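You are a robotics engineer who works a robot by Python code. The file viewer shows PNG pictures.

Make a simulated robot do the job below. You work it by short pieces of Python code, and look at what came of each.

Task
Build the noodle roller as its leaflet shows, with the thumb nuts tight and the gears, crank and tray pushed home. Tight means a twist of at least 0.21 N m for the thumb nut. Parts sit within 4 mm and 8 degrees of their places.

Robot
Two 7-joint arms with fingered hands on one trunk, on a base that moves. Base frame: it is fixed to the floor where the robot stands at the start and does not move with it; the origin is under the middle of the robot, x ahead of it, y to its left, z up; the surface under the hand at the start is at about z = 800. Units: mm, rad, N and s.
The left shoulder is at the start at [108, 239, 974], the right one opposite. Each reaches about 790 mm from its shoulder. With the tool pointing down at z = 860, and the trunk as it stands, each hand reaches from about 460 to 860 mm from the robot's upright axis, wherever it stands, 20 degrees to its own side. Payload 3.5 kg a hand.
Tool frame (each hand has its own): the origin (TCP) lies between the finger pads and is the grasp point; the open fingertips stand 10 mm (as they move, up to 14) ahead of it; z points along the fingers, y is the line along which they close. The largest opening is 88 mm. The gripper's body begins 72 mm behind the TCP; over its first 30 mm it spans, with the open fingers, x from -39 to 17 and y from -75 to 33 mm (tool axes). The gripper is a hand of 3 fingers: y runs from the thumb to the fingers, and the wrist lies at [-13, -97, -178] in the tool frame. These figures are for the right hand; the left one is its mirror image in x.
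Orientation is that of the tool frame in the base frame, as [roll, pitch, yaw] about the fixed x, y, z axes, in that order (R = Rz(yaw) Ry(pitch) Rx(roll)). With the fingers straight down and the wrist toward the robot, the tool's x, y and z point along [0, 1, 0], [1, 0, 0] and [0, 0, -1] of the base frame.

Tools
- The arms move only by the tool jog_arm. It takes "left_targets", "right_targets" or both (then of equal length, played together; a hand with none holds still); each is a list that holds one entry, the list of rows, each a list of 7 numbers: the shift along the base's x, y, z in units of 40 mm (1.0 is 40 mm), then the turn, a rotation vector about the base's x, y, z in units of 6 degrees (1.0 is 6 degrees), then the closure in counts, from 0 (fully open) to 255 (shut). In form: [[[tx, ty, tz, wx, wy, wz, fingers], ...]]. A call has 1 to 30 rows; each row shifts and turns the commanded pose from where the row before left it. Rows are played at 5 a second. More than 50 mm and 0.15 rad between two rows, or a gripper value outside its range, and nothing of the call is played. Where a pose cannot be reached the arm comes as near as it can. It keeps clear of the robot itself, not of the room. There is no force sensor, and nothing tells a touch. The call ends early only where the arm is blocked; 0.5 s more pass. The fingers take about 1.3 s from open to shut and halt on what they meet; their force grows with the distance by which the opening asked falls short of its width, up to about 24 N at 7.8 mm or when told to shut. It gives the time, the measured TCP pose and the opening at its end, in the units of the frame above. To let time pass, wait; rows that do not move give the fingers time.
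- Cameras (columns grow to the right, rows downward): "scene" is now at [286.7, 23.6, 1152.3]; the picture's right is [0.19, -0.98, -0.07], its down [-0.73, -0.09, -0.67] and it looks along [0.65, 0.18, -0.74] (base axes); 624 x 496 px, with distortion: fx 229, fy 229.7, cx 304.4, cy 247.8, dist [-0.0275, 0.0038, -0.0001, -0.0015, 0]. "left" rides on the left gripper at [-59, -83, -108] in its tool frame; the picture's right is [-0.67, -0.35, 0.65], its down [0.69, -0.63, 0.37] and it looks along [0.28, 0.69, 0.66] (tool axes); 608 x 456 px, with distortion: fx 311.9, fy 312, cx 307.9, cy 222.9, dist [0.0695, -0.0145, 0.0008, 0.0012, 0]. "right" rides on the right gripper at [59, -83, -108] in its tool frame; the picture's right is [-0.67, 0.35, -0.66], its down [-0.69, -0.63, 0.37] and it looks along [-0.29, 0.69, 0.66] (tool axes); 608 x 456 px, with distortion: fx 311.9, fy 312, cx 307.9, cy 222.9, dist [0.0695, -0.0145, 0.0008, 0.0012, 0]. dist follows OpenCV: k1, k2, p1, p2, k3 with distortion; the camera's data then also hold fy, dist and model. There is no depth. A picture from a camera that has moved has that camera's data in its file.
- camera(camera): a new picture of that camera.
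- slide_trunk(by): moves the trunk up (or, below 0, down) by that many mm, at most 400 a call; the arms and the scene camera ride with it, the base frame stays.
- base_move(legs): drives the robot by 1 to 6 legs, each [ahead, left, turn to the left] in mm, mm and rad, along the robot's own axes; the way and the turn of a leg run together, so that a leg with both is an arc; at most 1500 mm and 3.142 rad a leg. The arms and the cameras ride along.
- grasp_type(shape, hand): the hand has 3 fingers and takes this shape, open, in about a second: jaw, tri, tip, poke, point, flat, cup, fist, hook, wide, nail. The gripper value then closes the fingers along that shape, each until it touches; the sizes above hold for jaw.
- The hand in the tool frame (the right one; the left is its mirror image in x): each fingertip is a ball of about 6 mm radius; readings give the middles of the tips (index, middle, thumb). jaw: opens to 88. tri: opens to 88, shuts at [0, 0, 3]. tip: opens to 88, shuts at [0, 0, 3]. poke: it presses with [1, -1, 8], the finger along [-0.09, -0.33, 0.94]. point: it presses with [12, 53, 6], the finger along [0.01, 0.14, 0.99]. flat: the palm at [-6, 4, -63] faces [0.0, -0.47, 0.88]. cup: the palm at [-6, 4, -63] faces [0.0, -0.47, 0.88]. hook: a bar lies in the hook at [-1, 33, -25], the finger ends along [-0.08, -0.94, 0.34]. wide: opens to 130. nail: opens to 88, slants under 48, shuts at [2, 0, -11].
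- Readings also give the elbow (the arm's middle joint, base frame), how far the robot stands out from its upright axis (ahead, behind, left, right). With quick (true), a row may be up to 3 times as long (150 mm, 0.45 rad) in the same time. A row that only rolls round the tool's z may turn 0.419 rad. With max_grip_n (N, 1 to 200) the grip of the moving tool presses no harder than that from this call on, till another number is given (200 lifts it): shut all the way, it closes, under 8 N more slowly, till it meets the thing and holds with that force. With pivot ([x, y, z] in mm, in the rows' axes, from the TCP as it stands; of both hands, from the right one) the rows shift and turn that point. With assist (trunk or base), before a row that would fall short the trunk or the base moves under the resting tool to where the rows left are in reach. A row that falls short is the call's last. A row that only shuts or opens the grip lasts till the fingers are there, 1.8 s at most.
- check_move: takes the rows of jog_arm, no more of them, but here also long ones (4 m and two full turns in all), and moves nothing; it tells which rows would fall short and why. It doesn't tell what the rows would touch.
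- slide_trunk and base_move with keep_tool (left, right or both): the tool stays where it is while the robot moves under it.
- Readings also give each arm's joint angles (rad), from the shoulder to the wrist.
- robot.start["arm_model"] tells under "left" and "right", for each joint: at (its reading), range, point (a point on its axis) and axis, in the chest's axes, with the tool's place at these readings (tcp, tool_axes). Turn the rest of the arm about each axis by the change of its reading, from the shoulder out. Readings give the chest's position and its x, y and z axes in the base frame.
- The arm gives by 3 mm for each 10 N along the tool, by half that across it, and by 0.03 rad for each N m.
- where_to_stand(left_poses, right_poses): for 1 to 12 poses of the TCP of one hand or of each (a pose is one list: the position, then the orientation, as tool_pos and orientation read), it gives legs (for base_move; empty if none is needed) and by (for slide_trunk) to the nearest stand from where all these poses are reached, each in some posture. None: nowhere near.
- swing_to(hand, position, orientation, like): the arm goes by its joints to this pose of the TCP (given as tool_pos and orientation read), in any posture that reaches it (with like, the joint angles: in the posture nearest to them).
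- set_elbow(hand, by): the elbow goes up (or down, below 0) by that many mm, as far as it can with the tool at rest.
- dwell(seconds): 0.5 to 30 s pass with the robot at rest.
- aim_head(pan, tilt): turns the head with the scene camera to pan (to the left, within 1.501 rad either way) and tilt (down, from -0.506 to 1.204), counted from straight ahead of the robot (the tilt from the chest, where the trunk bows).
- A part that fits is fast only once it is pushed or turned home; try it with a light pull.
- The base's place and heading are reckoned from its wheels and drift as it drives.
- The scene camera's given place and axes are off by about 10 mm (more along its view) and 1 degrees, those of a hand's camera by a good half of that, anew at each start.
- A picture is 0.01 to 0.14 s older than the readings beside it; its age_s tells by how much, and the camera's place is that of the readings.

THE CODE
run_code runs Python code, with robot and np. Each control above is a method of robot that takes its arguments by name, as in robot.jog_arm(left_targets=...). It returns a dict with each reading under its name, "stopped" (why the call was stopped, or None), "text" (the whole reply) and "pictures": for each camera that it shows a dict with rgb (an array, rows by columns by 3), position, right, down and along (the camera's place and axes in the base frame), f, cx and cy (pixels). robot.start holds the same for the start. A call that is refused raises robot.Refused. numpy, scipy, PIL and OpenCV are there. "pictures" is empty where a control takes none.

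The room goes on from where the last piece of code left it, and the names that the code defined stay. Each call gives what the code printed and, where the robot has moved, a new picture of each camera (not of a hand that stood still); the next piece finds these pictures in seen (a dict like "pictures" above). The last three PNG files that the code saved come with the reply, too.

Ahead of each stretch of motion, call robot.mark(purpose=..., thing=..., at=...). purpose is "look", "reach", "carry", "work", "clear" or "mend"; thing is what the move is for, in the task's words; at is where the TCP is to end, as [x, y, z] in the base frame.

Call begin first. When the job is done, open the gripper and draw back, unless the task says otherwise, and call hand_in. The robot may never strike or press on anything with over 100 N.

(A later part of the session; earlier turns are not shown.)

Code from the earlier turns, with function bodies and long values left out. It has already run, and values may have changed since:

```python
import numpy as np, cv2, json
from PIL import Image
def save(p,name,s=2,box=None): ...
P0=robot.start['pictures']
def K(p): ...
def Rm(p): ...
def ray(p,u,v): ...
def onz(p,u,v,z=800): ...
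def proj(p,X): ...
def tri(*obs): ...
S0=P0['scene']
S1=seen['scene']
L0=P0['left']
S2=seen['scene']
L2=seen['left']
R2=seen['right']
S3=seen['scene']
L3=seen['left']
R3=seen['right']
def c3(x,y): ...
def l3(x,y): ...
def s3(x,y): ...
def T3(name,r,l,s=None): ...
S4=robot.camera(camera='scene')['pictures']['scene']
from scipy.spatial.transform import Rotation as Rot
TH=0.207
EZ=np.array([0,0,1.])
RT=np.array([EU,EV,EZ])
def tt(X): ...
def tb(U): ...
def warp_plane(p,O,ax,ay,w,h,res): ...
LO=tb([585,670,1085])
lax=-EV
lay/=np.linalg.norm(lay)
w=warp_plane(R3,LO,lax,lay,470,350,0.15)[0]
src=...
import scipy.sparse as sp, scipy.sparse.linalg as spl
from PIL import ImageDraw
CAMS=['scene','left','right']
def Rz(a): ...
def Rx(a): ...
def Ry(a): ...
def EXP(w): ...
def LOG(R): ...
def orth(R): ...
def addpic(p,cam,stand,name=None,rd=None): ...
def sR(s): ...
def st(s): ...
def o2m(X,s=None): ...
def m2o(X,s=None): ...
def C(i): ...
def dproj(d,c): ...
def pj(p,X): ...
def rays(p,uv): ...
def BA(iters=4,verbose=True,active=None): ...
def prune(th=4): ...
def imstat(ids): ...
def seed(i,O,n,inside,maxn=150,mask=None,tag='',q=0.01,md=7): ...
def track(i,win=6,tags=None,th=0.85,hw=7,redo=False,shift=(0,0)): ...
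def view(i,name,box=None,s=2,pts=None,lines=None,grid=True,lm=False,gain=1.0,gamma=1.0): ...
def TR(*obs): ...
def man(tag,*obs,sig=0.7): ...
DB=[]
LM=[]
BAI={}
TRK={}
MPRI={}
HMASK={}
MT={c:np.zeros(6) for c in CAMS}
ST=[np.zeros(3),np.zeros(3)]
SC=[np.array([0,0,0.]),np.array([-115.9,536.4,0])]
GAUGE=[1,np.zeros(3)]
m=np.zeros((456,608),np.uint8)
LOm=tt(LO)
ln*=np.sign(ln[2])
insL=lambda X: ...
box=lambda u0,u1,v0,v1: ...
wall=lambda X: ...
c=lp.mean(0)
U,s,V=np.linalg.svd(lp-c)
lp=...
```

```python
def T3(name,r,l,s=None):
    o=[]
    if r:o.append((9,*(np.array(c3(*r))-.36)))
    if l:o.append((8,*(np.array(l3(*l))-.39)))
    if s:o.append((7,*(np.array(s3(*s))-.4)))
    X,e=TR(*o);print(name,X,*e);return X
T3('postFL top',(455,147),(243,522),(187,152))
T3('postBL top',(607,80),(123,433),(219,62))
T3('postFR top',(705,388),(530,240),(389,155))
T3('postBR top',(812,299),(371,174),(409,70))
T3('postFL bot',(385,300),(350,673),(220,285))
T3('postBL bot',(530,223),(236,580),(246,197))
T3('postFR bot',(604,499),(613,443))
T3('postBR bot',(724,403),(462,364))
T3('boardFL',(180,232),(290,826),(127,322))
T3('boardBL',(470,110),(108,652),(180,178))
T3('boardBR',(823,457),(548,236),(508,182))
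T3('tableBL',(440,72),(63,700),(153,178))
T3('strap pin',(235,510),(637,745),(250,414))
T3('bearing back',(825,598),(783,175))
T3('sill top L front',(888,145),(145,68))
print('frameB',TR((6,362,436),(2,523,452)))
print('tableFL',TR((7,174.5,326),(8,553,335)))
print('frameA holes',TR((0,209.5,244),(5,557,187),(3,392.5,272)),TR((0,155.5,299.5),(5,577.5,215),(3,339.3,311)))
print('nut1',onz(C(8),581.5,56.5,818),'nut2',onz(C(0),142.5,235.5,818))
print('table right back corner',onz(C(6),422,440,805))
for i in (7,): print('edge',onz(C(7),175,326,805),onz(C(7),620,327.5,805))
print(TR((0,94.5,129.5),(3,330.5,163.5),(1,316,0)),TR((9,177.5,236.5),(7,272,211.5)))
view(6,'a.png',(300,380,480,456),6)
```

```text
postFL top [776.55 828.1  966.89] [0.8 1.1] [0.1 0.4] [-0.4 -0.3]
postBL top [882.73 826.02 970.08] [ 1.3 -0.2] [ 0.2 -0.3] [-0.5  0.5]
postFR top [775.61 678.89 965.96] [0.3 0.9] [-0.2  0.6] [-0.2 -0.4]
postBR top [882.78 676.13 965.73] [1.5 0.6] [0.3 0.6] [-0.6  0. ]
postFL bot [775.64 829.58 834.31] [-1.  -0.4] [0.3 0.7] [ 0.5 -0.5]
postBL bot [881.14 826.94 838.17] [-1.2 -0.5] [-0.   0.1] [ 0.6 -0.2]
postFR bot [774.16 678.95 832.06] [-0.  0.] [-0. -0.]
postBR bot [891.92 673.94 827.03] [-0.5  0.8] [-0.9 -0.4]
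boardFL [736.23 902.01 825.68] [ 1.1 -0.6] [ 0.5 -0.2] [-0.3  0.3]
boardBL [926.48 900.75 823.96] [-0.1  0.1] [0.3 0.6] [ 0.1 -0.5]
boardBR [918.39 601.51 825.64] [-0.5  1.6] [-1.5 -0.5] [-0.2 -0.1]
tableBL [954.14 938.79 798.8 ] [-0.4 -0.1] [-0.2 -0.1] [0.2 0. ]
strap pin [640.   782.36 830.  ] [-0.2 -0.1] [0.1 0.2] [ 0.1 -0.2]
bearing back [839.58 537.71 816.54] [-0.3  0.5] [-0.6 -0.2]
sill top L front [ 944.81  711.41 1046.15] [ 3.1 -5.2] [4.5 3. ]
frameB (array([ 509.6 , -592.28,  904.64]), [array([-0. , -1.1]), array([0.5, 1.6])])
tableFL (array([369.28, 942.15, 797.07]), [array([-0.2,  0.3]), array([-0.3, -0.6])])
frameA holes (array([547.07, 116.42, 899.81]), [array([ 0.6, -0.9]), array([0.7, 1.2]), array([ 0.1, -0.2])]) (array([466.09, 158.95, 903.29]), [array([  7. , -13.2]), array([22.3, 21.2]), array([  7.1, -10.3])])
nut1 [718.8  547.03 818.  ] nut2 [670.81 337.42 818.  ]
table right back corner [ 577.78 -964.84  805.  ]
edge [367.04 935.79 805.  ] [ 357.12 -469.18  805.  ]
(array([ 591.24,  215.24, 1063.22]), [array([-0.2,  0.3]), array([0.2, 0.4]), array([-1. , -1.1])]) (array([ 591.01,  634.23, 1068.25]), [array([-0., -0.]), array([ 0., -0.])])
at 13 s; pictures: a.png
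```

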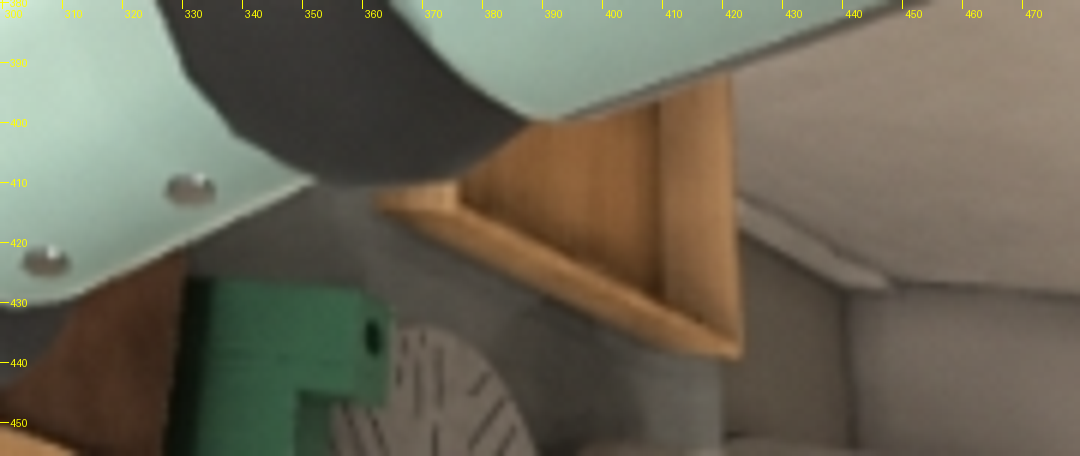

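```python
src=r'''
from scipy.optimize import least_squares
from scipy.spatial.transform import Slerp
AM=robot.start['arm_model']
def rod(a,t):
    x,y,z=a;c,s=np.cos(t),np.sin(t);k=1-c
    return np.array([[c+x*x*k,x*y*k-z*s,x*z*k+y*s],[y*x*k+z*s,c+y*y*k,y*z*k-x*s],[z*x*k-y*s,z*y*k+x*s,c+z*z*k]])
AX={h:[np.array(a)/np.linalg.norm(a) for a in AM[h]['axis']] for h in AM};PT={h:np.array(AM[h]['point']) for h in AM};RG={h:np.array(AM[h]['range']) for h in AM}
TA={h:orth(np.array(AM[h]['tool_axes']).T) for h in AM}
def fk(h,q,ch):
    R=ch[1].copy();t=ch[0].copy();P=[];A=[]
    for j in range(7):
        p=PT[h][j];P.append(R@p+t);A.append(R@AX[h][j]);Rj=rod(AX[h][j],q[j]-AM[h]['at'][j]);t=t+R@(p-Rj@p);R=R@Rj
    return R@np.array(AM[h]['tcp'])+t,R@TA[h],np.array(P),np.array(A)
def logR(R):
    v=np.array([R[2,1]-R[1,2],R[0,2]-R[2,0],R[1,0]-R[0,1]])/2;s=np.linalg.norm(v);c=(np.trace(R)-1)/2
    if s<1e-6: return v if c>0 else LOG(R)
    return v/s*np.arctan2(s,c)
def ik(h,p,R,ch,q0,it=60,center=0.0):
    q=np.array(q0,float);lo,hi=RG[h].T
    for k in range(it):
        t,Rt,P,A=fk(h,q,ch);e=np.r_[(p-t)/300,logR(R@Rt.T)]
        if np.abs(e).max()<2e-4 and (center==0 or k>20):break
        J=np.vstack([np.cross(A,t-P).T/300,A.T]);W=np.ones(7)
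        for _ in range(2):
            Jw=J*W;Ji=Jw.T@np.linalg.inv(Jw@J.T+1e-4*np.eye(6));dq=Ji@e
            b=((q<=lo+.021)&(dq<0))|((q>=hi-.021)&(dq>0))
            if not b.any():break
            W[b]=1e-4
        if center:
            z=-center*((q-(lo+hi)/2)/((hi-lo)/2))**5;dq=dq+z-Ji@(J@z)
        dq*=min(1,0.3/np.abs(dq).max());q=np.clip(q+dq,lo+.02,hi-.02)
    return q,np.linalg.norm(e[:3])*300+np.linalg.norm(e[3:])*100
R0=np.array([[0,1,0],[1,0,0],[0,0,-1.]])
def RT_(yaw=0,a=0,b=0): return Rz(np.radians(yaw))@R0@Ry(np.radians(a))@Rx(np.radians(b))
def ang(R):
    y=R[:,1];b=np.arcsin(np.clip(-y[2],-1,1))
    f=lambda x:logR(RT_(*x)@R.T)
    return least_squares(f,[np.degrees(np.arctan2(y[1],y[0])),0,0]).x
RD=[None]
def upd(r):
    if 'left_tool_pos' in r: RD[0]=r
    return r
def tool(h='left',r=None,s=None):
    r=r or RD[0];s=len(ST)-1 if s is None else s
    return o2m(r[h+'_tool_pos'],s),sR(s)@Rot.from_euler('xyz',r[h+'_orientation']).as_matrix()
def chest(r=None):
    r=r or RD[0];return o2m(r['chest position']),sR(len(ST)-1)@orth(np.array(r['chest axes']).T)
def rob():
    x=RD[0]['robot x, y, heading'];p=o2m([x[0],x[1],0]);return np.array([p[0],p[1],np.degrees(x[2]+ST[-1][2]-TH)])
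CHT=[(-75,85.5,978.1,.380),(-375,-20,1298.4,.021)]
def chest_at(u,v,hd,tr):
    T=np.array(sorted(CHT,key=lambda a:-a[0]));x,z,t=[np.interp(tr,-T[:,0],T[:,k]) for k in (1,2,3)];R=Rz(np.radians(hd))
    return np.array([u,v,0])+R@[x,0,z],R@Ry(t)
def status(h='left'):
    r=RD[0];p,R=tool(h);print(h,'tcp',p,'ang',ang(R),'w',r[h+'_width'],'q',r[h+'_joint angles'],'elb',o2m(r[h+'_elbow']).round(),'rob',rob(),'tr',r['trunk travel left (down, up)'],'t',r['time_s'],'STOP' if r['stopped'] else '',r['stopped'] or '')
def extra(r):
    for l in r['text'].split('\n'):
        if not any(l.startswith(k) for k in ('time_s','left_','right_','trunk travel','robot x','stands out','chest ','head pan')): print('  >',l)
def snap(cam,name=None):
    r=upd(robot.camera(camera=cam));return addpic(r['pictures'][cam],cam,len(ST)-1,name,rd={k:v for k,v in (RD[0] or {}).items() if k!='pictures'})
def mark(purpose,thing,at): robot.mark(purpose=purpose,thing=thing,at=[float(x) for x in np.round(m2o(at),1)])
def plan(p0,Ra,wps,step=35,rstep=0.12,blend=40,end=None,n=None):
    P=[np.array(p0,float)]+[np.array(w[0],float) for w in wps];Rs=[Ra]+[w[1] for w in wps]
    seg=np.array([max(np.linalg.norm(P[k+1]-P[k])/step,np.linalg.norm(logR(Rs[k+1]@Rs[k].T))/rstep,1e-3) for k in range(len(wps))]);T=np.r_[0,np.cumsum(seg)]
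    def at(t):
        k=min(max(np.searchsorted(T,t)-1,0),len(seg)-1);f=(t-T[k])/seg[k];return P[k]+(P[k+1]-P[k])*f,EXP(logR(Rs[k+1]@Rs[k].T)*f)@Rs[k]
    def sm(t):
        for k in range(1,len(seg)):
            b=min(blend/step,seg[k-1]/2,seg[k]/2)
            if b>0 and abs(t-T[k])<b:
                f=(t-T[k]+b)/(2*b);pa,Ra_=at(T[k]-b+f*b);pb,Rb_=at(T[k]+f*b);return pa+(pb-pa)*f,EXP(logR(Rb_@Ra_.T)*f)@Ra_
        return at(t)
    n=n or (int(np.ceil(T[-1]))+(1 if T[-1]>2 else 0));n=max(n,1)
    w=np.ones(n)
    if n>3: w[0]=w[-1]=.5
    ts=np.cumsum(w)/w.sum()*T[-1]
    return [sm(t) for t in ts]
def rows_of(p0,Ra,poses,g):
    S=sR(len(ST)-1);out=[];g=np.broadcast_to(g,len(poses))
    for (p,R),gg in zip(poses,g):
        out.append([float(x) for x in np.r_[S.T@(p-p0)/40,S.T@logR(R@Ra.T)/np.radians(6),gg]]);p0,Ra=p,R
    return out
G={'left':0,'right':0};LOGQ=[]
def go(wps,g=None,h='left',step=35,rstep=0.12,blend=40,n=None,check=False,quiet=False,**kw):
    if isinstance(wps,tuple): wps=[wps]
    p0,Ra=tool(h);poses=plan(p0,Ra,wps,step,rstep,blend,n=n);g=G[h] if g is None else g
    rows=rows_of(p0,Ra,poses,g)
    if check:
        r=robot.check_move(**{h+'_targets':[rows[:30]]});print(len(rows),'rows');extra(r);return r
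    k=int(np.ceil(len(rows)/30));m=int(np.ceil(len(rows)/k))
    for a in range(0,len(rows),m):
        r=upd(robot.jog_arm(**{h+'_targets':[rows[a:a+m]]},**kw));G[h]=rows[a:a+m][-1][6]
        if r['stopped']:break
    LOGQ.append((h,r[h+'_joint angles'],chest(),tool(h)))
    if not quiet or r['stopped']: status(h)
    if r['stopped'] or 'short' in r['text']: extra(r)
    return r
def rel(d=(0,0,0),w=(0,0,0),n=1,g=None,h='left',quiet=False,**kw):
    S=sR(len(ST)-1);g=G[h] if g is None else g
    row=[float(x) for x in np.r_[S.T@np.array(d,float)/40/n,S.T@np.array(w,float)/6/n,g]]
    r=upd(robot.jog_arm(**{h+'_targets':[[row]*n]},**kw));G[h]=g
    if not quiet or r['stopped']: status(h)
    if r['stopped'] or 'short' in r['text']: extra(r)
    return r
def grip(g,h='left',**kw): return rel(g=g,h=h,**kw)
def newstand():
    x=RD[0]['robot x, y, heading'];c=np.array([x[0],x[1],0.]);m=o2m(c);a=ST[-1][2]
    SC.append(c);ST.append(np.r_[(m-c@RT.T)[:2],a])
def leg_to(a,b):
    d=Rz(-np.radians(a[2]))[:2,:2]@(np.array(b[:2])-a[:2]);t=np.radians(b[2]-a[2])
    if abs(t)>1e-4: d=np.linalg.solve(np.array([[np.sin(t),np.cos(t)-1],[1-np.cos(t),np.sin(t)]])/t,d)
    return [float(d[0]),float(d[1]),float(t)]
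def drive(*goals,**kw):
    a=rob();legs=[]
    for b in goals: legs.append(leg_to(a,b));a=np.array(b,float)
    r=upd(robot.base_move(legs=legs,**kw));newstand();print('robot',rob(),r['stopped']);extra(r);return r
def trunk(by,**kw):
    r=upd(robot.slide_trunk(by=float(by),**kw));c,R=chest();b=rob();loc=Rz(-np.radians(b[2]))@(c-[b[0],b[1],0])
    CHT.append((r['trunk travel left (down, up)'][0],loc[0],loc[2],np.arcsin(-R[2,0])));print('trunk',np.array(CHT[-1]),r['stopped']);extra(r);return r
def head(pan,tilt):
    r=upd(robot.aim_head(pan=pan,tilt=tilt));print('head',r['head pan, tilt'],r['stopped']);return r
def d_leaf(X):
    a=np.array([438,802.]);b=np.array([593,1067.]);q=X[:,[0,2]];t=np.clip((q-a)@(b-a)/((b-a)@(b-a)),0,1);d=np.linalg.norm(q-a-t[:,None]*(b-a),axis=1)
    return np.hypot(d,np.maximum(0,np.maximum(213-X[:,1],X[:,1]-640)))
def d_box(X,lo,hi): return np.linalg.norm(np.maximum(0,np.maximum(np.array(lo)-X,X-np.array(hi))),axis=1)
OBS={'leaf':d_leaf,'wall':lambda X:975-X[:,0],'sill':lambda X:d_box(X,[940,-260,1022],[1100,715,1050]),'table':lambda X:d_box(X,[360,-960,760],[960,945,802])}
def body(h,q,ch):
    t,R,P,A=fk(h,q,ch);sx=-1 if h=='left' else 1;L=lambda a,b,r,n=6:[np.r_[a+(b-a)*f,r] for f in np.linspace(0,1,n)]
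    T=lambda x,y,z:t+R@np.array([sx*x,y,z])
    B=L(P[1],P[3],58)+L(P[3],P[5],46,8)+L(P[5],T(-11,-45,-109),42,3)+L(T(-11,-25,-90),T(-8,10,-65),30,2)+L(T(59,-83,-108),T(59,-83,-108)*.5+T(-11,-60,-130)*.5,20,2)
    return np.array(B)
def clear(h,q,ch):
    B=body(h,q,ch);return {k:round(float((f(B[:,:3])-B[:,3]).min())) for k,f in OBS.items()}
def postures(h,p,R,ch,n=40,seed_=0):
    rs=np.random.RandomState(seed_);out=[];lo,hi=RG[h].T
    for k in range(n):
        q,e=ik(h,np.array(p,float),R,ch,lo+(hi-lo)*rs.rand(7))
        if e<0.5: out.append((q,fk(h,q,ch)[2][3],np.minimum(q-lo,hi-q).min(),clear(h,q,ch)))
    return out
def sim(wps,h='left',ch=None,q=None,every=3,**kw):
    if isinstance(wps,tuple): wps=[wps]
    ch=ch or chest();q=np.array(RD[0][h+'_joint angles']) if q is None else q;p0,Ra,_,_=fk(h,q,ch);ps=plan(p0,Ra,wps,**kw)
    for k,(p,R) in enumerate(ps):
        q,e=ik(h,p,R,ch,q,center=0.05)
        if k%every==0 or k==len(ps)-1 or e>1: print(k,p.round(),'e %.1f'%e,q,'elb',fk(h,q,ch)[2][3].round(),clear(h,q,ch))
    return q
'''
open('kin.py','w').write(src);exec(src)
r=upd(robot.camera(camera='scene'));print(r.keys())
for h in('left','right'):
    status(h);t,R,P,A=fk(h,RD[0][h+'_joint angles'],chest());print(t,ang(R),P.round())
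```

```text
dict_keys(['stopped', 'text', 'taken', 'pictures'])
Traceback (most recent call last):
  File "code14", line 153, in <module>
    status(h);t,R,P,A=fk(h,RD[0][h+'_joint angles'],chest());print(t,ang(R),P.round())
    ~~~~~~^^^
TypeError: 'NoneType' object is not subscriptable
at 13 s; pictures: none, as the robot has not moved
```

```python
RD[0]={'time_s':13,'stopped':None,'left_tool_pos':[132.7,1041.8,1360.0],'left_orientation':[3.139,-0.001,1.785],'left_width':87.6,'left_joint angles':[-0.517,1.784,1.173,1.847,2.33,-1.813,0.942],'left_elbow':[-208.7,1057.1,1387.3],'right_tool_pos':[330.4,673.3,1327.6],'right_orientation':[-3.139,0.001,1.784],'right_width':87.8,'right_joint angles':[2.304,0.63,-1.677,1.576,-1.881,1.491,-2.157],'right_elbow':[185.2,355.6,1528.9],'trunk travel left (down, up)':[-372,82],'robot x, y, heading':[-115.9,536.4,0.218],'chest position':[-134.4,534.4,1298.4],'chest axes':[[0.9772,0.2112,-0.0208],[-0.2112,0.9774,-0.0017],[0.02,0.0061,0.9998]]}
for h in('left','right'):
    status(h);t,R,P,A=fk(h,RD[0][h+'_joint angles'],chest());print(t,ang(R),P.round())
print('other leg',onz(C(10),545,437,0),'kitchen',onz(C(10),395,243,0),onz(C(10),620,330,0),'bin',onz(C(10),385,240,0),'legs',onz(C(7),245,375,0),onz(C(7),541,376,0))
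for name,stand,p,R in [('pickB',(-20,-720,0,-120),(470,-592,890),RT_(-90,30)),('hover',(150,590,-15,-170),(829,828,1065),RT_(-90,30)),('down',(150,590,-15,-170),(829,828,920),RT_(-90,30)),('hoverR',(150,590,-15,-170),(829,678,1065),RT_(-90,30))]:
    print(name)
    for q,e,m,c in sorted(postures('left',p,R,chest_at(*stand),24),key=lambda a:-a[2])[:8]: print('  ',q,e.round(),round(m,2),c)
```

```text
left tcp [ 343.98  992.29 1360.  ] ang [ 0.41  0.06 -0.15] w 87.6 q [-0.517, 1.784, 1.173, 1.847, 2.33, -1.813, 0.942] elb [  13. 1077. 1387.] rob [ -3.18 548.77   0.63] tr [-372, 82] t 13  
[ 339.62  990.6  1362.93] [ 0.34  0.02 -0.29] [[  13.  722. 1298.]
 [   3.  789. 1300.]
 [  -1.  877. 1321.]
 [  13. 1079. 1385.]
 [  89. 1073. 1442.]
 [ 242. 1003. 1540.]
 [ 275. 1003. 1497.]]
right tcp [ 461.73  591.02 1327.6 ] ang [ 0.36 -0.06  0.15] w 87.8 q [2.304, 0.63, -1.677, 1.576, -1.881, 1.491, -2.157] elb [ 254.  310. 1529.] rob [ -3.18 548.77   0.63] tr [-372, 82] t 13  
[ 458.67  590.17 1329.89] [ 0.31  0.18 -0.12] [[  16.  376. 1298.]
 [  31.  319. 1329.]
 [  96.  308. 1392.]
 [ 256.  310. 1532.]
 [ 304.  393. 1538.]
 [ 361.  576. 1508.]
 [ 395.  577. 1464.]]
other leg [-876.36 -629.3     0.  ] kitchen [  351.89 -2170.92     0.  ] [-1586.   -1906.59     0.  ] bin [  477.28 -2168.87     0.  ] legs [401.51 879.14   0.  ] [ 380.37 -887.8     0.  ]
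pickB
   [-0.71  2.25  1.29  2.22  1.95 -0.64 -0.37] [ 242. -255. 1102.] 0.29 {'leaf': 509, 'wall': 501, 'sill': 548, 'table': 118}
   [-0.61  2.26  1.18  2.22  1.97 -0.6  -0.4 ] [ 240. -259. 1111.] 0.29 {'leaf': 516, 'wall': 501, 'sill': 548, 'table': 118}
   [-0.58  2.27  1.15  2.22 -1.46  0.59  2.43] [ 239. -260. 1113.] 0.29 {'leaf': 518, 'wall': 501, 'sill': 548, 'table': 118}
   [-0.59  2.27  1.15  2.22  1.98 -0.59 -0.4 ] [ 240. -260. 1112.] 0.29 {'leaf': 517, 'wall': 501, 'sill': 548, 'table': 118}
   [-0.32  2.33  0.86  2.23  2.08 -0.47 -0.52] [ 232. -274. 1139.] 0.24 {'leaf': 540, 'wall': 501, 'sill': 548, 'table': 118}
   [ 1.09  0.67 -0.01  2.33 -2.72  2.27  1.78] [ 338. -350.  808.] 0.15 {'leaf': 514, 'wall': 501, 'sill': 548, 'table': -35}
   [-1.05  2.24  1.65  2.22  1.88 -0.78 -0.3 ] [ 249. -247. 1074.] 0.1 {'leaf': 491, 'wall': 501, 'sill': 548, 'table': 118}
   [ 2.9   1.44 -2.46  2.35 -1.46  0.35  2.56] [ 245. -279. 1170.] 0.07 {'leaf': 547, 'wall': 501, 'sill': 548, 'table': 118}
hover
   [ 2.29  1.74 -1.45  1.38 -1.37  1.56  1.41] [ 509. 1008. 1095.] 0.67 {'leaf': 159, 'wall': 142, 'sill': 157, 'table': 129}
   [-0.42  2.16  1.14  1.19 -1.17  1.51  1.33] [ 496.  992. 1112.] 0.4 {'leaf': 182, 'wall': 142, 'sill': 157, 'table': 115}
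   [ 2.64  0.44  1.88  1.37 -0.54 -2.43 -1.62] [ 570.  705. 1185.] 0.33 {'leaf': 73, 'wall': 142, 'sill': 157, 'table': 136}
   [-0.86  2.15  1.72  1.18  2.69 -1.61 -0.83] [ 507.  995. 1092.] 0.17 {'leaf': 188, 'wall': 142, 'sill': 157, 'table': 123}
   [-0.85  2.15  1.7   1.18  2.7  -1.6  -0.83] [ 506.  995. 1092.] 0.16 {'leaf': 188, 'wall': 142, 'sill': 157, 'table': 122}
   [-1.    2.16  1.9   1.19 -1.47  1.64  1.36] [ 510.  995. 1085.] 0.15 {'leaf': 189, 'wall': 142, 'sill': 157, 'table': 125}
   [-1.05  2.16  1.96  1.19 -1.5   1.65  1.37] [ 512.  995. 1083.] 0.11 {'leaf': 190, 'wall': 142, 'sill': 157, 'table': 126}
   [-1.05  2.16  1.97  1.19  2.63 -1.65 -0.78] [ 512.  995. 1082.] 0.1 {'leaf': 190, 'wall': 142, 'sill': 157, 'table': 126}
down
   [ 0.81  1.47  0.07  1.61  2.28 -1.55 -0.72] [ 516. 1031.  953.] 0.58 {'leaf': 162, 'wall': 142, 'sill': 146, 'table': 98}
   [-0.54  2.03  0.92  1.52 -0.96  1.02  1.36] [ 481. 1023. 1079.] 0.54 {'leaf': 184, 'wall': 142, 'sill': 146, 'table': 117}
   [ 0.8   1.57 -0.02  1.61  2.34 -1.43 -0.8 ] [ 508. 1037.  976.] 0.52 {'leaf': 162, 'wall': 142, 'sill': 146, 'table': 106}
   [ 2.47  1.86 -2.07  1.65 -1.07  1.02  1.41] [ 484. 1030. 1078.] 0.5 {'leaf': 161, 'wall': 142, 'sill': 146, 'table': 133}
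   [ 2.35  0.32  1.94  1.66 -0.31 -2.44 -1.89] [ 613.  674. 1099.] 0.42 {'leaf': -8, 'wall': 142, 'sill': 146, 'table': 130}
   [ 1.06  0.87  0.52  1.63  2.24 -2.57 -0.18] [585. 920. 846.] 0.3 {'leaf': 144, 'wall': 142, 'sill': 146, 'table': -14}
   [-0.77  2.02  1.17  1.51  2.68 -1.04 -1.2 ] [ 482. 1024. 1074.] 0.18 {'leaf': 187, 'wall': 142, 'sill': 146, 'table': 121}
   [-0.71  2.02  1.1   1.51  2.69 -1.04 -1.21] [ 481. 1024. 1075.] 0.17 {'leaf': 186, 'wall': 142, 'sill': 146, 'table': 120}
hoverR
   [ 2.31  1.49 -1.42  1.52 -1.45  1.34  1.86] [ 558.  955. 1113.] 0.66 {'leaf': 159, 'wall': 142, 'sill': 126, 'table': 130}
   [ 2.61  0.05  1.84  1.51 -0.36 -2.38 -1.41] [ 538.  598. 1148.] 0.36 {'leaf': 40, 'wall': 142, 'sill': 126, 'table': 135}
   [-0.91  2.39  1.85  1.3  -1.53  1.43  1.77] [ 551.  937. 1098.] 0.17 {'leaf': 169, 'wall': 142, 'sill': 126, 'table': 124}
   [-0.5   2.4   1.24  1.3   2.68 -1.24 -0.73] [ 528.  933. 1138.] 0.17 {'leaf': 169, 'wall': 142, 'sill': 126, 'table': 116}
   [-0.49  2.4   1.23  1.3  -1.14  1.24  1.72] [ 527.  933. 1138.] 0.17 {'leaf': 169, 'wall': 142, 'sill': 126, 'table': 116}
   [-1.06  2.42  2.08  1.31  2.35 -1.52 -0.48] [ 560.  934. 1082.] 0.09 {'leaf': 169, 'wall': 142, 'sill': 126, 'table': 127}
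   [-1.07  2.42  2.09  1.31  2.34 -1.53 -0.48] [ 561.  934. 1081.] 0.08 {'leaf': 169, 'wall': 142, 'sill': 126, 'table': 127}
   [-0.22  2.48  0.78  1.32 -0.8   1.12  1.61] [ 508.  918. 1170.] 0.08 {'leaf': 169, 'wall': 142, 'sill': 126, 'table': 111}
at 13 s; pictures: none, as the robot has not moved
```

```python
mark("reach","side frame",[320,-280,1360])
head(0.0,0.8)
drive((-20,-720,0))
i=snap('scene','S5');j=snap('left','L5');k=snap('right','R5');print(i,j,k)
view(i,'a.png',(150,170,470,380),4.5)
```

```text
head [0.0, 0.801] None
robot [ -33.62 -686.04   -1.03] None
11 12 13
at 21 s; pictures: scene, right, left, a.png
```

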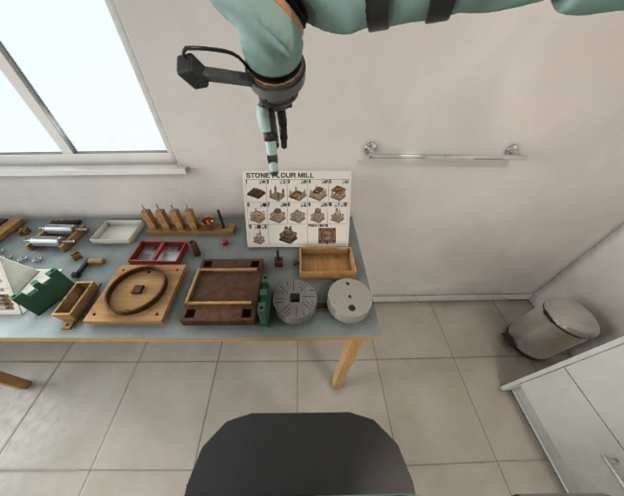

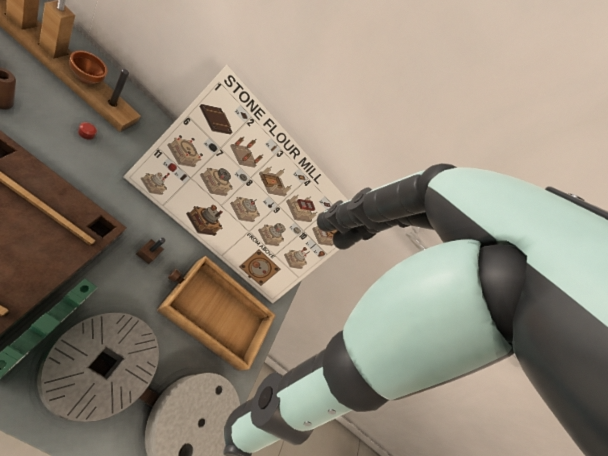

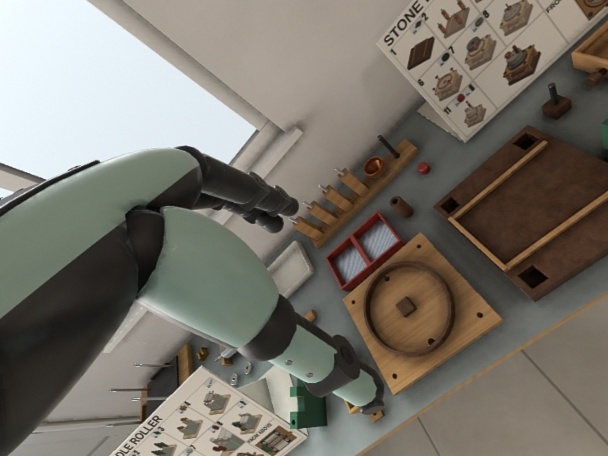

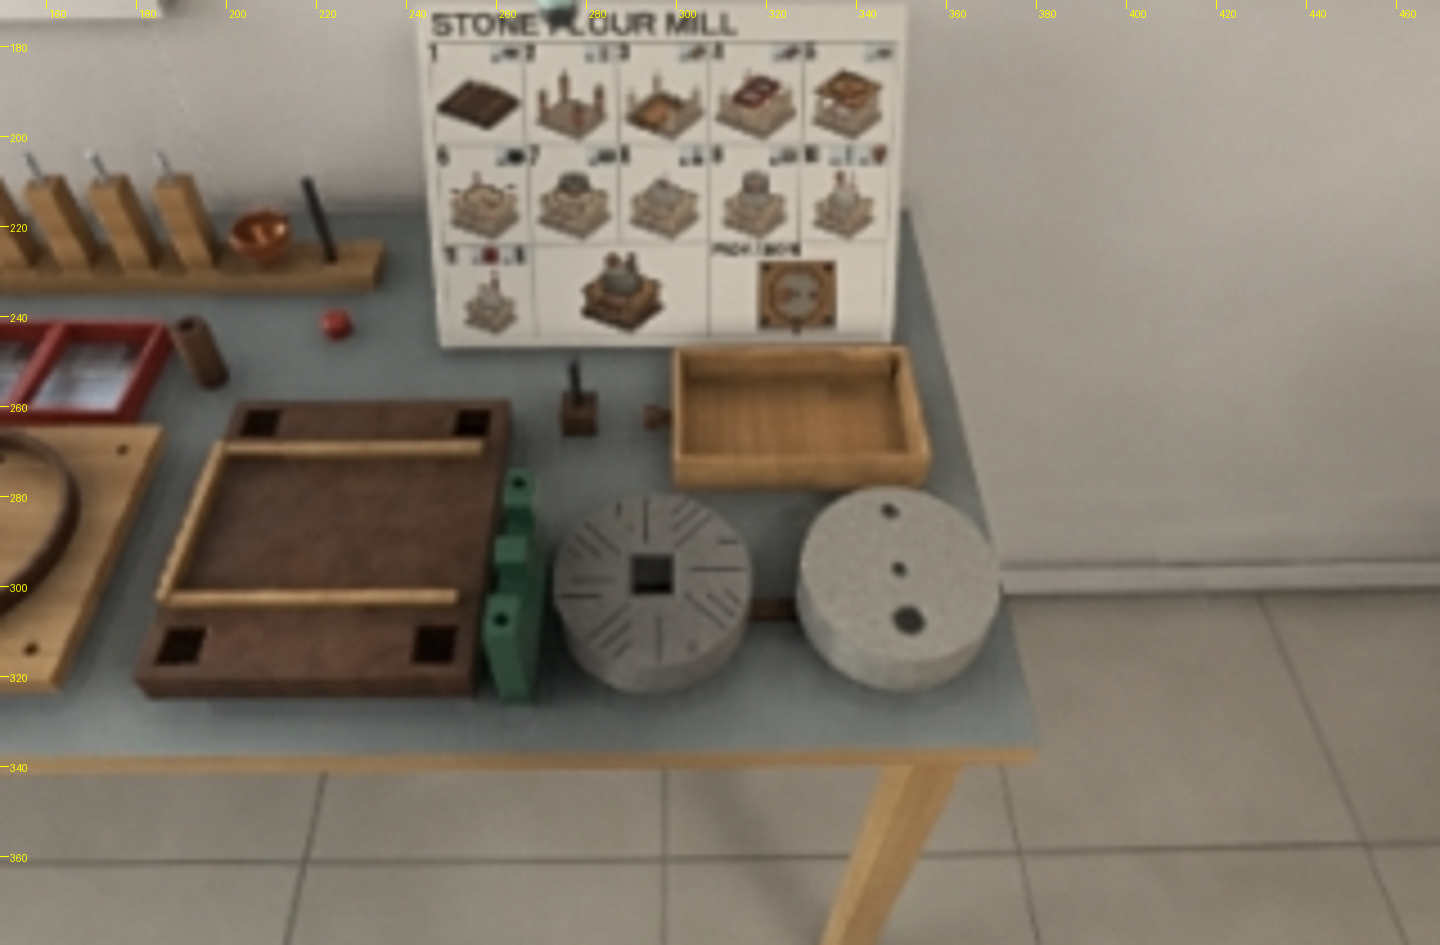

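```python
def reloc(ids,tags=None,wins=(14,4),verbose=True):
    for w in wins:
        for i in ids:
            for l in LM:
                if l['ref']!=i and not l.get('manual'): l['obs'].pop(i,None)
            k=track(i,win=w,tags=tags,th=0.88)
            if verbose: print(i,k,np.median(TRK['out'][:,2:],0) if k else '',end='; ')
        BA(4,False)
    prune(2.5);BA(2,verbose)
    if verbose: imstat(ids)
reloc([11,12,13])
a=onz(C(11),248,246.5,803);b=onz(C(11),348,245.5,803);print(a,b)
print(TR((11,243,170.5),(13,226,65)),TR((11,248,246.5),(13,124,177),(12,466,142)))
view(13,'a.png',(0,250,130,390),8)
view(12,'b.png',(130,310,340,440),7)
view(11,'c.png',(0,200,130,340),8)
```

```text
11 35 [-5.46  0.29]; 12 213 [-4.26  4.49]; 13 0 ; 11 32 [-0.    0.03]; 12 194 [ 0. -0.]; 13 0 ; BA 515 pts 2454 obs median 0.09
scene [3.55 1.6  5.5 ] [0.85 0.61 0.09] sd [0.7  1.1  0.91] [0.08 0.09 0.09]
left [1.43 1.83 1.45] [-0.66  0.22 -0.29] sd [1.1  1.07 1.03] [0.1  0.08 0.09]
right [-0.83 -4.96 10.8 ] [-0.1   0.49 -0.06] sd [1.11 0.96 0.91] [0.1  0.09 0.1 ]
stand 2 [  3.76 -17.06] 0.16 sd [2.42 1.82]
11 S5 scene 29 0.25 [ 0.07 -0.03  0.06] [-0.12  0.07  0.15]
12 L5 left 181 0.09 [-0.26 -0.1  -0.27] [ 0.02 -0.04 -0.09]
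13 R5 right 0 None [0. 0. 0.] [0. 0. 0.]
[ 737.25 -491.13  803.  ] [ 734.41 -910.95  803.  ]
(array([ 892.03, -491.05, 1061.01]), [array([-0.7,  0.2]), array([1.5, 0.9])]) (array([ 739.46, -489.95,  800.42]), [array([-0.1,  0.1]), array([0.1, 0.2]), array([-0.2, -0.1])])
at 21 s; pictures: a.png, b.png, c.png
```

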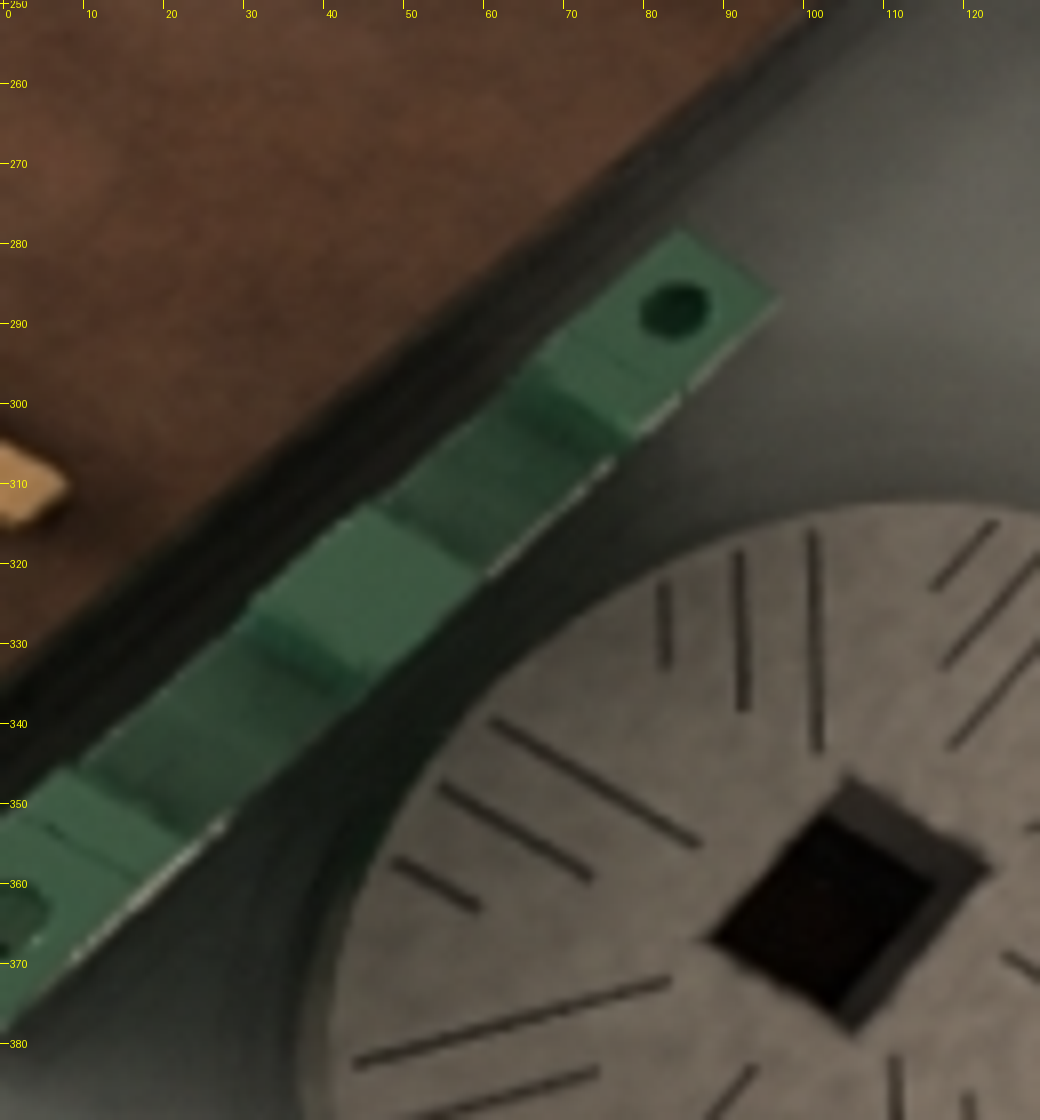

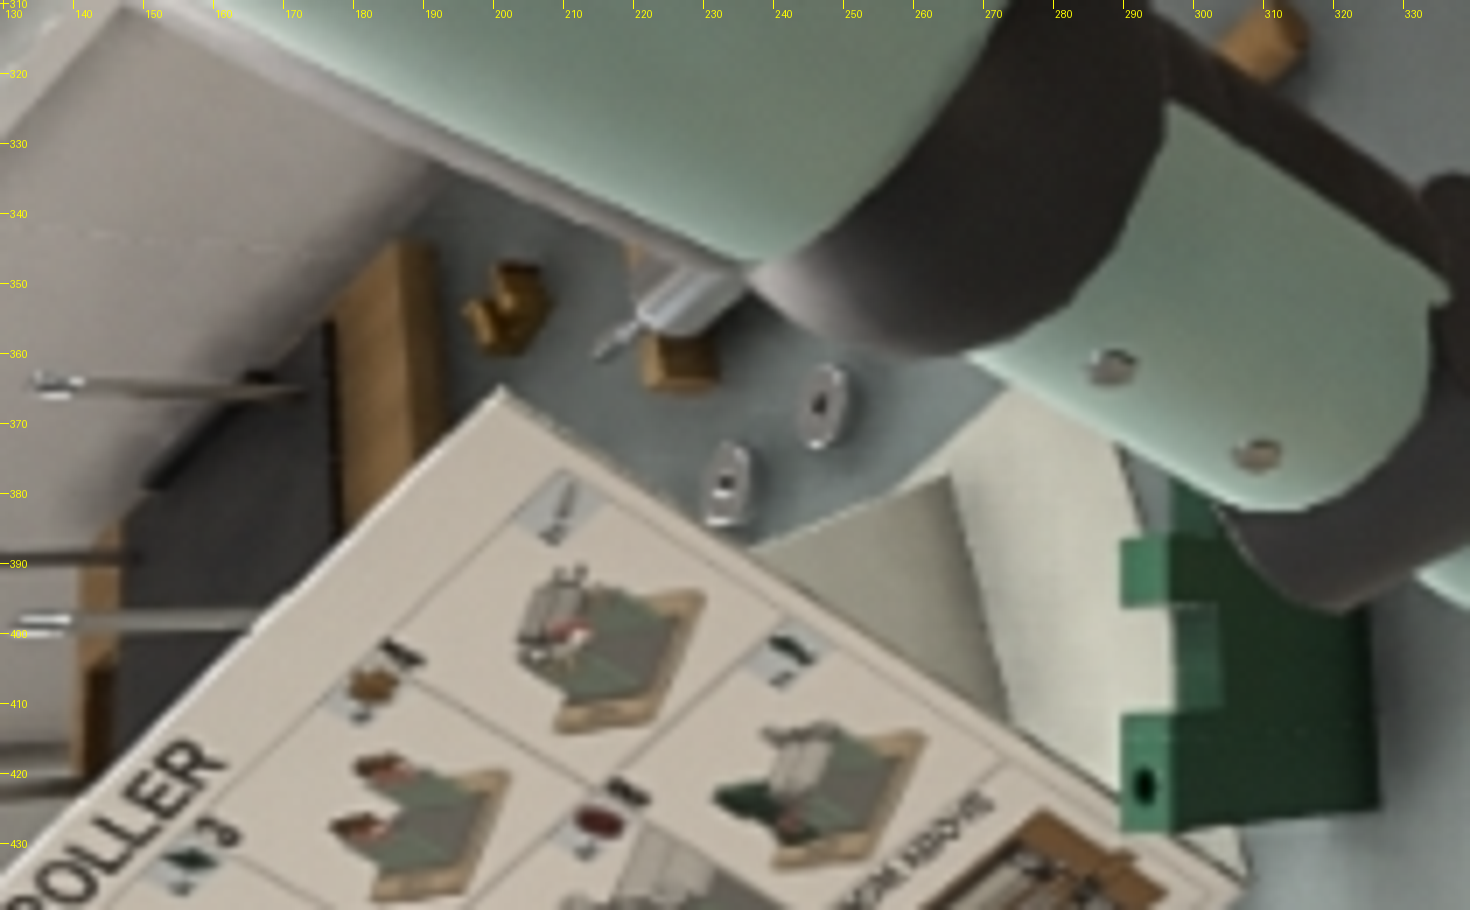

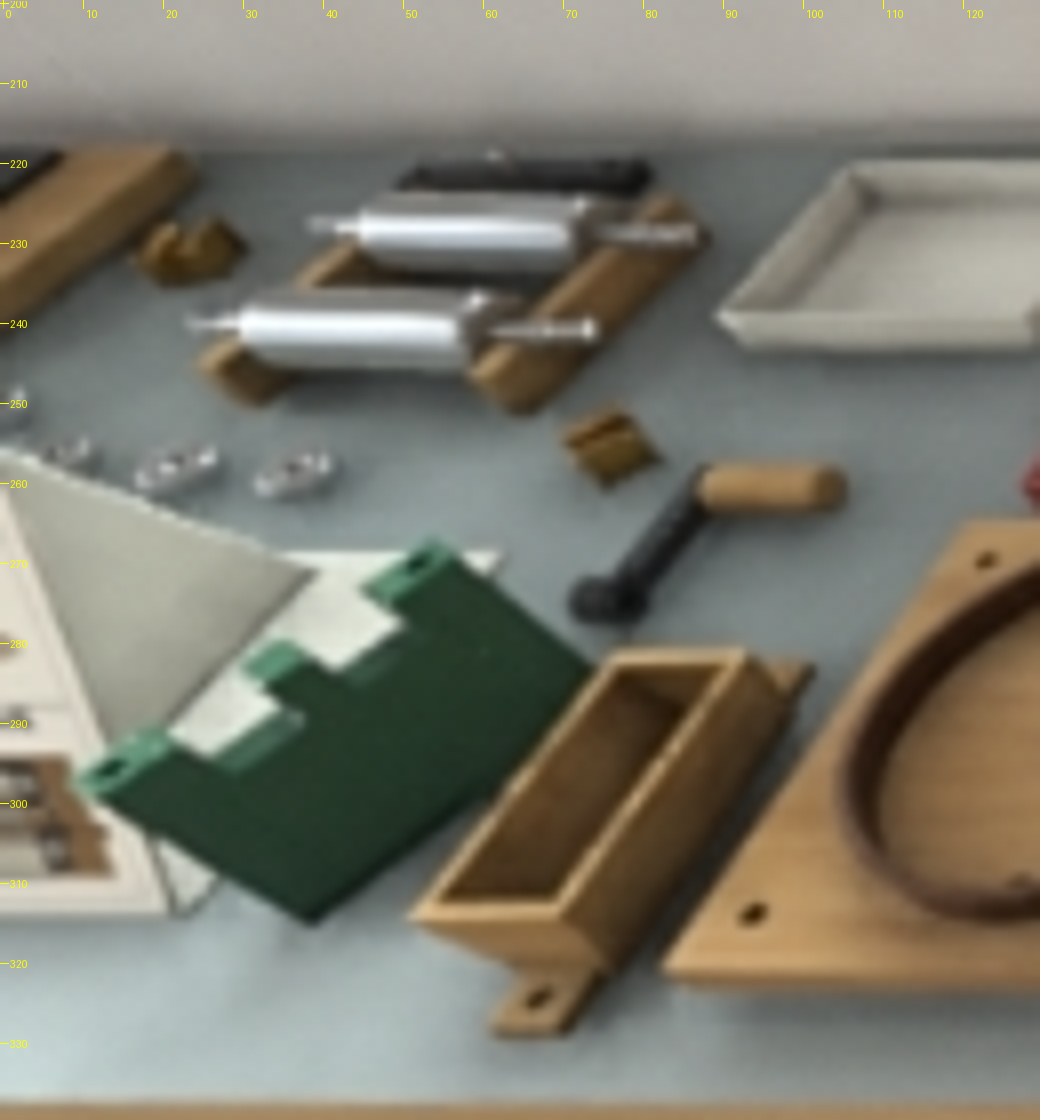

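```python
n2=np.cross([152.5,0,260.6],[0,1,0]);n2/=np.linalg.norm(n2);n2*=np.sign(n2[2])
ins2=lambda X:(X[:,1]<-497)&(X[:,1]>-905)&(X[:,2]>808)&(X[:,2]<1055)
print(seed(13,np.array([739.5,-490,800.4]),n2,ins2,120,tag='leaf2'),seed(12,np.array([739.5,-490,800.4]),n2,ins2,60,tag='leaf2'))
print(seed(13,np.array([0,0,850.]),EZ,box(410,520,-900,-630),40,tag='mill'),seed(12,np.array([0,0,825.]),EZ,box(420,700,-540,-20),80,tag='mill',q=0.003))
for i in (0,2,6,7,11,12,13): print(track(i,win=5,tags=['leaf2','mill'],th=0.9),end=' ')
BA(4,False);prune(2.5);BA(2)
print('B back hole',TR((13,84,288.3),(11,264.7,276.8),(6,361.8,435.8)))
print('B front hole',TR((13,1,364),(11,260.8,307.3)))
print('A',TR((11,51.8,270),(0,209.5,244),(5,557,187)),TR((11,13.3,295.6),(0,155.5,299.5),(12,293,422)))
for u in [(84.3,278),(97,286.5),(79,305),(65,294.5),(45.5,312),(60.5,321.5),(45,333.5),(31,325),(8,345.5),(23,353.5)]: print(onz(C(13),*u,900))
print('nuts',[onz(C(11),*u,812) for u in[(36.5,258),(21.7,257.3),(7,256)]],TR((11,36.5,258),(12,246.6,367.2)),TR((11,21.7,257.3),(12,233.2,378.4)))
```

```text
120 60
40 80
140 4 24 157 213 79 63 BA 744 pts 3315 obs median 0.08
scene [3.39 1.76 5.47] [0.86 0.59 0.02] sd [0.66 1.01 0.84] [0.08 0.08 0.07]
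left [1.47 2.09 1.11] [-0.67  0.23 -0.33] sd [1.01 0.97 0.94] [0.09 0.07 0.08]
right [-1.03 -4.92 11.06] [-0.08  0.49 -0.08] sd [0.98 0.88 0.82] [0.08 0.08 0.08]
stand 2 [  5.17 -17.01] 0.19 sd [1.66 1.47]
B back hole (array([ 509.17, -593.45,  901.68]), [array([-0.1,  0.1]), array([ 0.1, -0.2]), array([-0.2,  0.1])])
B front hole (array([ 402.59, -592.45,  898.69]), [array([-0.6, -0.1]), array([ 0.2, -0.1])])
A (array([546.97, 117.64, 900.31]), [array([ 0. , -0.2]), array([ 0.6, -0.8]), array([0.8, 1.2])]) (array([448.64, 164.78, 899.73]), [array([-0.1,  0. ]), array([-0.1,  0.1]), array([ 0.1, -0.2])])
[ 520.54 -583.78  900.  ]
[ 520.57 -603.46  900.  ]
[ 490.12 -604.77  900.  ]
[ 491.62 -583.1   900.  ]
[ 464.5  -583.23  900.  ]
[ 464.14 -603.79  900.  ]
[ 445.74 -601.5   900.  ]
[ 446.02 -583.32  900.  ]
[ 419.3  -583.33  900.  ]
[ 419.5  -600.92  900.  ]
nuts [array([679.72, 348.17, 812.  ]), array([684.3 , 412.42, 812.  ]), array([692.2 , 479.63, 812.  ])] (array([682.55, 353.03, 808.86]), [array([ 0., -0.]), array([0., 0.])]) (array([684.66, 413.64, 811.28]), [array([-0.1,  0.1]), array([-0. , -0.1])])
at 21 s; pictures: none, as the robot has not moved
```

```python
src=r'''
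def go2(wl,wr,gl=None,gr=None,check=False,step=40,rstep=0.12,**kw):
    pl,Rl=tool('left');pr,Rr=tool('right');n=max(len(plan(pl,Rl,wl,step,rstep,120)),len(plan(pr,Rr,wr,step,rstep,120)))
    a=rows_of(pl,Rl,plan(pl,Rl,wl,step,rstep,120,n=n),G['left'] if gl is None else gl);b=rows_of(pr,Rr,plan(pr,Rr,wr,step,rstep,120,n=n),G['right'] if gr is None else gr)
    if check: print(n);extra(robot.check_move(left_targets=[a],right_targets=[b]));return
    r=upd(robot.jog_arm(left_targets=[a],right_targets=[b],**kw));G['left']=a[-1][6];G['right']=b[-1][6];status('left');status('right');extra(r);return r
def wg(w): return float(np.clip((88-w)/88*255,0,255))
'''
exec(src);open('kin.py','a').write(src)
b=rob();print(b)
wr=[([b[0]+430,b[1]-330,1310],RT_(-35)),([b[0]+190,b[1]-560,1280],RT_(-75))]
wl=[([440,-575,1190],RT_(-90,30))]
sim(wr,'right');q=sim(wl,'left')
sim([([455,-593,868],RT_(-90,30))],ch=chest_at(b[0],b[1],b[2],-172),q=ik('left',np.array([440,-575,990.]),RT_(-90,30),chest_at(b[0],b[1],b[2],-172),q,center=.05)[0])
go2(wl,wr,check=True)
```

```text
[ -28.45 -703.04   -0.84]
0 [ 430. -688. 1329.] e 0.0 [ 2.31  0.67 -1.69  1.62 -1.89  1.5  -2.13] elb [ 220. -960. 1533.] {'leaf': 928, 'wall': 505, 'sill': 718, 'table': 562}
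3 [ 422. -792. 1323.] e 0.0 [ 2.3   0.95 -1.74  1.86 -1.97  1.58 -2.06] elb [  196. -1040.  1532.] {'leaf': 1007, 'wall': 515, 'sill': 788, 'table': 556}
6 [ 413. -896. 1317.] e 0.0 [ 2.28  1.22 -1.79  2.   -2.07  1.67 -2.09] elb [  160. -1111.  1514.] {'leaf': 1090, 'wall': 526, 'sill': 865, 'table': 550}
9 [  404. -1000.  1312.] e 0.0 [ 2.23  1.47 -1.81  2.05 -2.2   1.78 -2.2 ] elb [  116. -1167.  1482.] {'leaf': 1176, 'wall': 537, 'sill': 921, 'table': 547}
12 [  350. -1083.  1304.] e 0.0 [ 2.18  1.75 -1.75  2.17 -2.36  1.99 -2.29] elb [   54. -1209.  1443.] {'leaf': 1252, 'wall': 593, 'sill': 992, 'table': 553}
15 [  274. -1155.  1294.] e 0.0 [ 1.84  2.07 -1.39  2.29 -2.47  2.16 -2.4 ] elb [  -30. -1225.  1407.] {'leaf': 1256, 'wall': 672, 'sill': 1072, 'table': 571}
18 [  199. -1227.  1285.] e 0.0 [ 1.34  2.44 -1.09  2.3  -2.22  1.83 -2.29] elb [ -131. -1181.  1435.] {'leaf': 1257, 'wall': 731, 'sill': 1128, 'table': 564}
20 [  162. -1263.  1280.] e 0.0 [ 1.44  2.54 -1.24  2.27 -2.28  1.85 -2.35] elb [ -161. -1170.  1420.] {'leaf': 1256, 'wall': 758, 'sill': 1128, 'table': 565}
0 [ 325. -278. 1357.] e 0.0 [-0.44  1.78  1.09  1.88  2.31 -1.77  0.9 ] elb [  -2. -173. 1382.] {'leaf': 624, 'wall': 611, 'sill': 681, 'table': 568}
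3 [ 351. -344. 1320.] e 0.0 [-0.3   1.82  0.82  2.04  2.19 -1.41  0.59] elb [  11. -176. 1389.] {'leaf': 656, 'wall': 590, 'sill': 650, 'table': 554}
6 [ 376. -410. 1283.] e 0.0 [-0.29  2.02  0.6   2.11  2.12 -0.93  0.2 ] elb [  30. -197. 1435.] {'leaf': 686, 'wall': 572, 'sill': 630, 'table': 516}
9 [ 402. -476. 1246.] e 0.0 [-0.6   2.26  0.73  2.09  2.16 -0.54 -0.26] elb [  78. -236. 1474.] {'leaf': 710, 'wall': 555, 'sill': 620, 'table': 478}
12 [ 427. -542. 1209.] e 0.0 [-0.95  2.46  1.    1.97  2.27 -0.42 -0.71] elb [ 141. -270. 1466.] {'leaf': 713, 'wall': 539, 'sill': 618, 'table': 438}
14 [ 440. -575. 1190.] e 5.6 [-1.09  2.53  1.12  1.92  2.31 -0.42 -0.92] elb [ 164. -280. 1451.] {'leaf': 700, 'wall': 537, 'sill': 615, 'table': 421}
0 [ 442. -577.  975.] e 0.0 [-0.3   2.21  1.16  2.18  2.33 -0.85 -0.4 ] elb [ 208. -239. 1129.] {'leaf': 523, 'wall': 529, 'sill': 566, 'table': 203}
3 [ 453. -591.  883.] e 0.0 [-0.45  2.31  1.01  2.28  1.88 -0.52 -0.29] elb [ 237. -256. 1127.] {'leaf': 520, 'wall': 517, 'sill': 563, 'table': 112}
4 [ 455. -593.  868.] e 0.0 [-0.48  2.34  0.98  2.28  1.77 -0.46 -0.23] elb [ 244. -261. 1127.] {'leaf': 521, 'wall': 516, 'sill': 564, 'table': 96}
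19
  > every row is in reach
  > left fingertips at the last pose, as now bent (base frame): [[545.0, -508.0, 1187.0], [558.0, -506.0, 1193.0], [529.0, -410.0, 1190.0]]
  > right fingertips at the last pose, as now bent (base frame): [[432.0, -1230.0, 1279.0], [420.0, -1237.0, 1278.0], [383.0, -1144.0, 1280.0]]
at 21 s; pictures: scene
```

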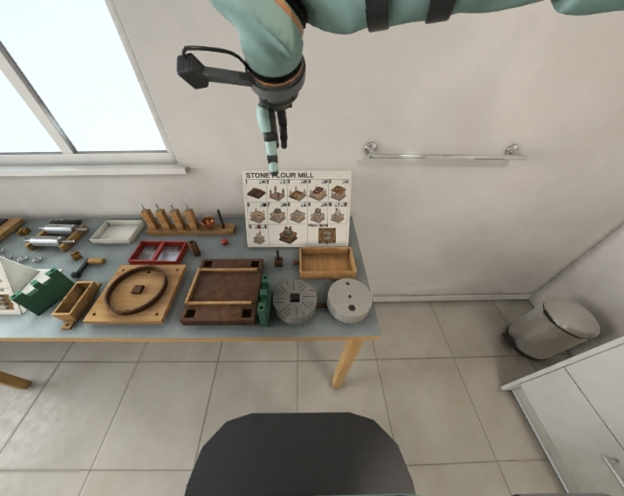

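```python
mark("reach","side frame",[455,-593,868])
wr=[([b[0]+440,b[1]-330,1300],RT_(-35)),([b[0]+220,b[1]-620,1250],RT_(-75))]
wl=[([430,-585,1165],RT_(-90,30))]
go2(wl,wr,gl=np.linspace(0,wg(55),21)[-1])
trunk(-200);status('left');status('right')
i=snap('left');j=snap('scene')
reloc([i,j])
```

```text
left tcp [ 427.7  -585.27 1168.3 ] ang [-89.98  29.97  -0.03] w 56.6 q [0.84, 0.915, -0.513, 2.094, 1.698, -1.461, -0.202] elb [ 216. -266. 1206.] rob [ -28.47 -702.63   -0.84] tr [-372.0, 82.0] t 26.5  
right tcp [  188.52 -1323.14  1250.7 ] ang [-74.97  -0.11  -0.21] w 87.8 q [1.751, 2.429, -1.599, 2.079, -2.492, 1.84, -2.461] elb [ -128. -1199.  1379.] rob [ -28.47 -702.63   -0.84] tr [-372.0, 82.0] t 26.5  
  > left joints allow a turn about the tool's z of: [4.189, -2.443]
  > right joints allow a turn about the tool's z of: [1.222, -0.524]
trunk [-172.     34.44 1093.1     0.21] None
  > the right hand was carried 25.0 mm aside
left tcp [ 426.18 -584.24  968.8 ] ang [-90.04  29.62   0.09] w 56.6 q [1.143, 1.264, -0.684, 2.335, 1.688, -1.192, -0.051] elb [ 249. -225. 1072.] rob [ -28.47 -702.63   -0.84] tr [-172.0, 282.0] t 29.6  
right tcp [  213.52 -1323.71  1024.8 ] ang [-74.97  -5.79   1.7 ] w 87.8 q [1.456, 2.564, -1.384, 2.105, -2.218, 1.571, -2.356] elb [  -85. -1163.  1228.] rob [ -28.47 -702.63   -0.84] tr [-172.0, 282.0] t 29.6  
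14 70 [0.94 1.31]; 15 237 [-0.16  0.04]; 14 72 [-0.01 -0.04]; 15 229 [ 0.01 -0.  ]; BA 769 pts 3627 obs median 0.08
scene [3.2  1.12 5.44] [0.87 0.62 0.05] sd [0.55 0.77 0.76] [0.07 0.07 0.07]
left [0.41 1.84 1.28] [-0.64  0.25 -0.29] sd [0.78 0.57 0.78] [0.08 0.06 0.07]
right [-0.61 -5.7  11.05] [-0.11  0.5  -0.06] sd [0.73 0.71 0.77] [0.08 0.07 0.08]
stand 2 [  4.3  -17.94] 0.16 sd [1.4  1.26]
14 14 left 71 0.08 [-0.27 -0.06 -0.06] [ 0.05 -0.01  0.06]
15 15 scene 223 0.07 [-0.52  0.05  0.36] [0.02 0.05 0.01]
at 30 s; pictures: scene, right, left
```

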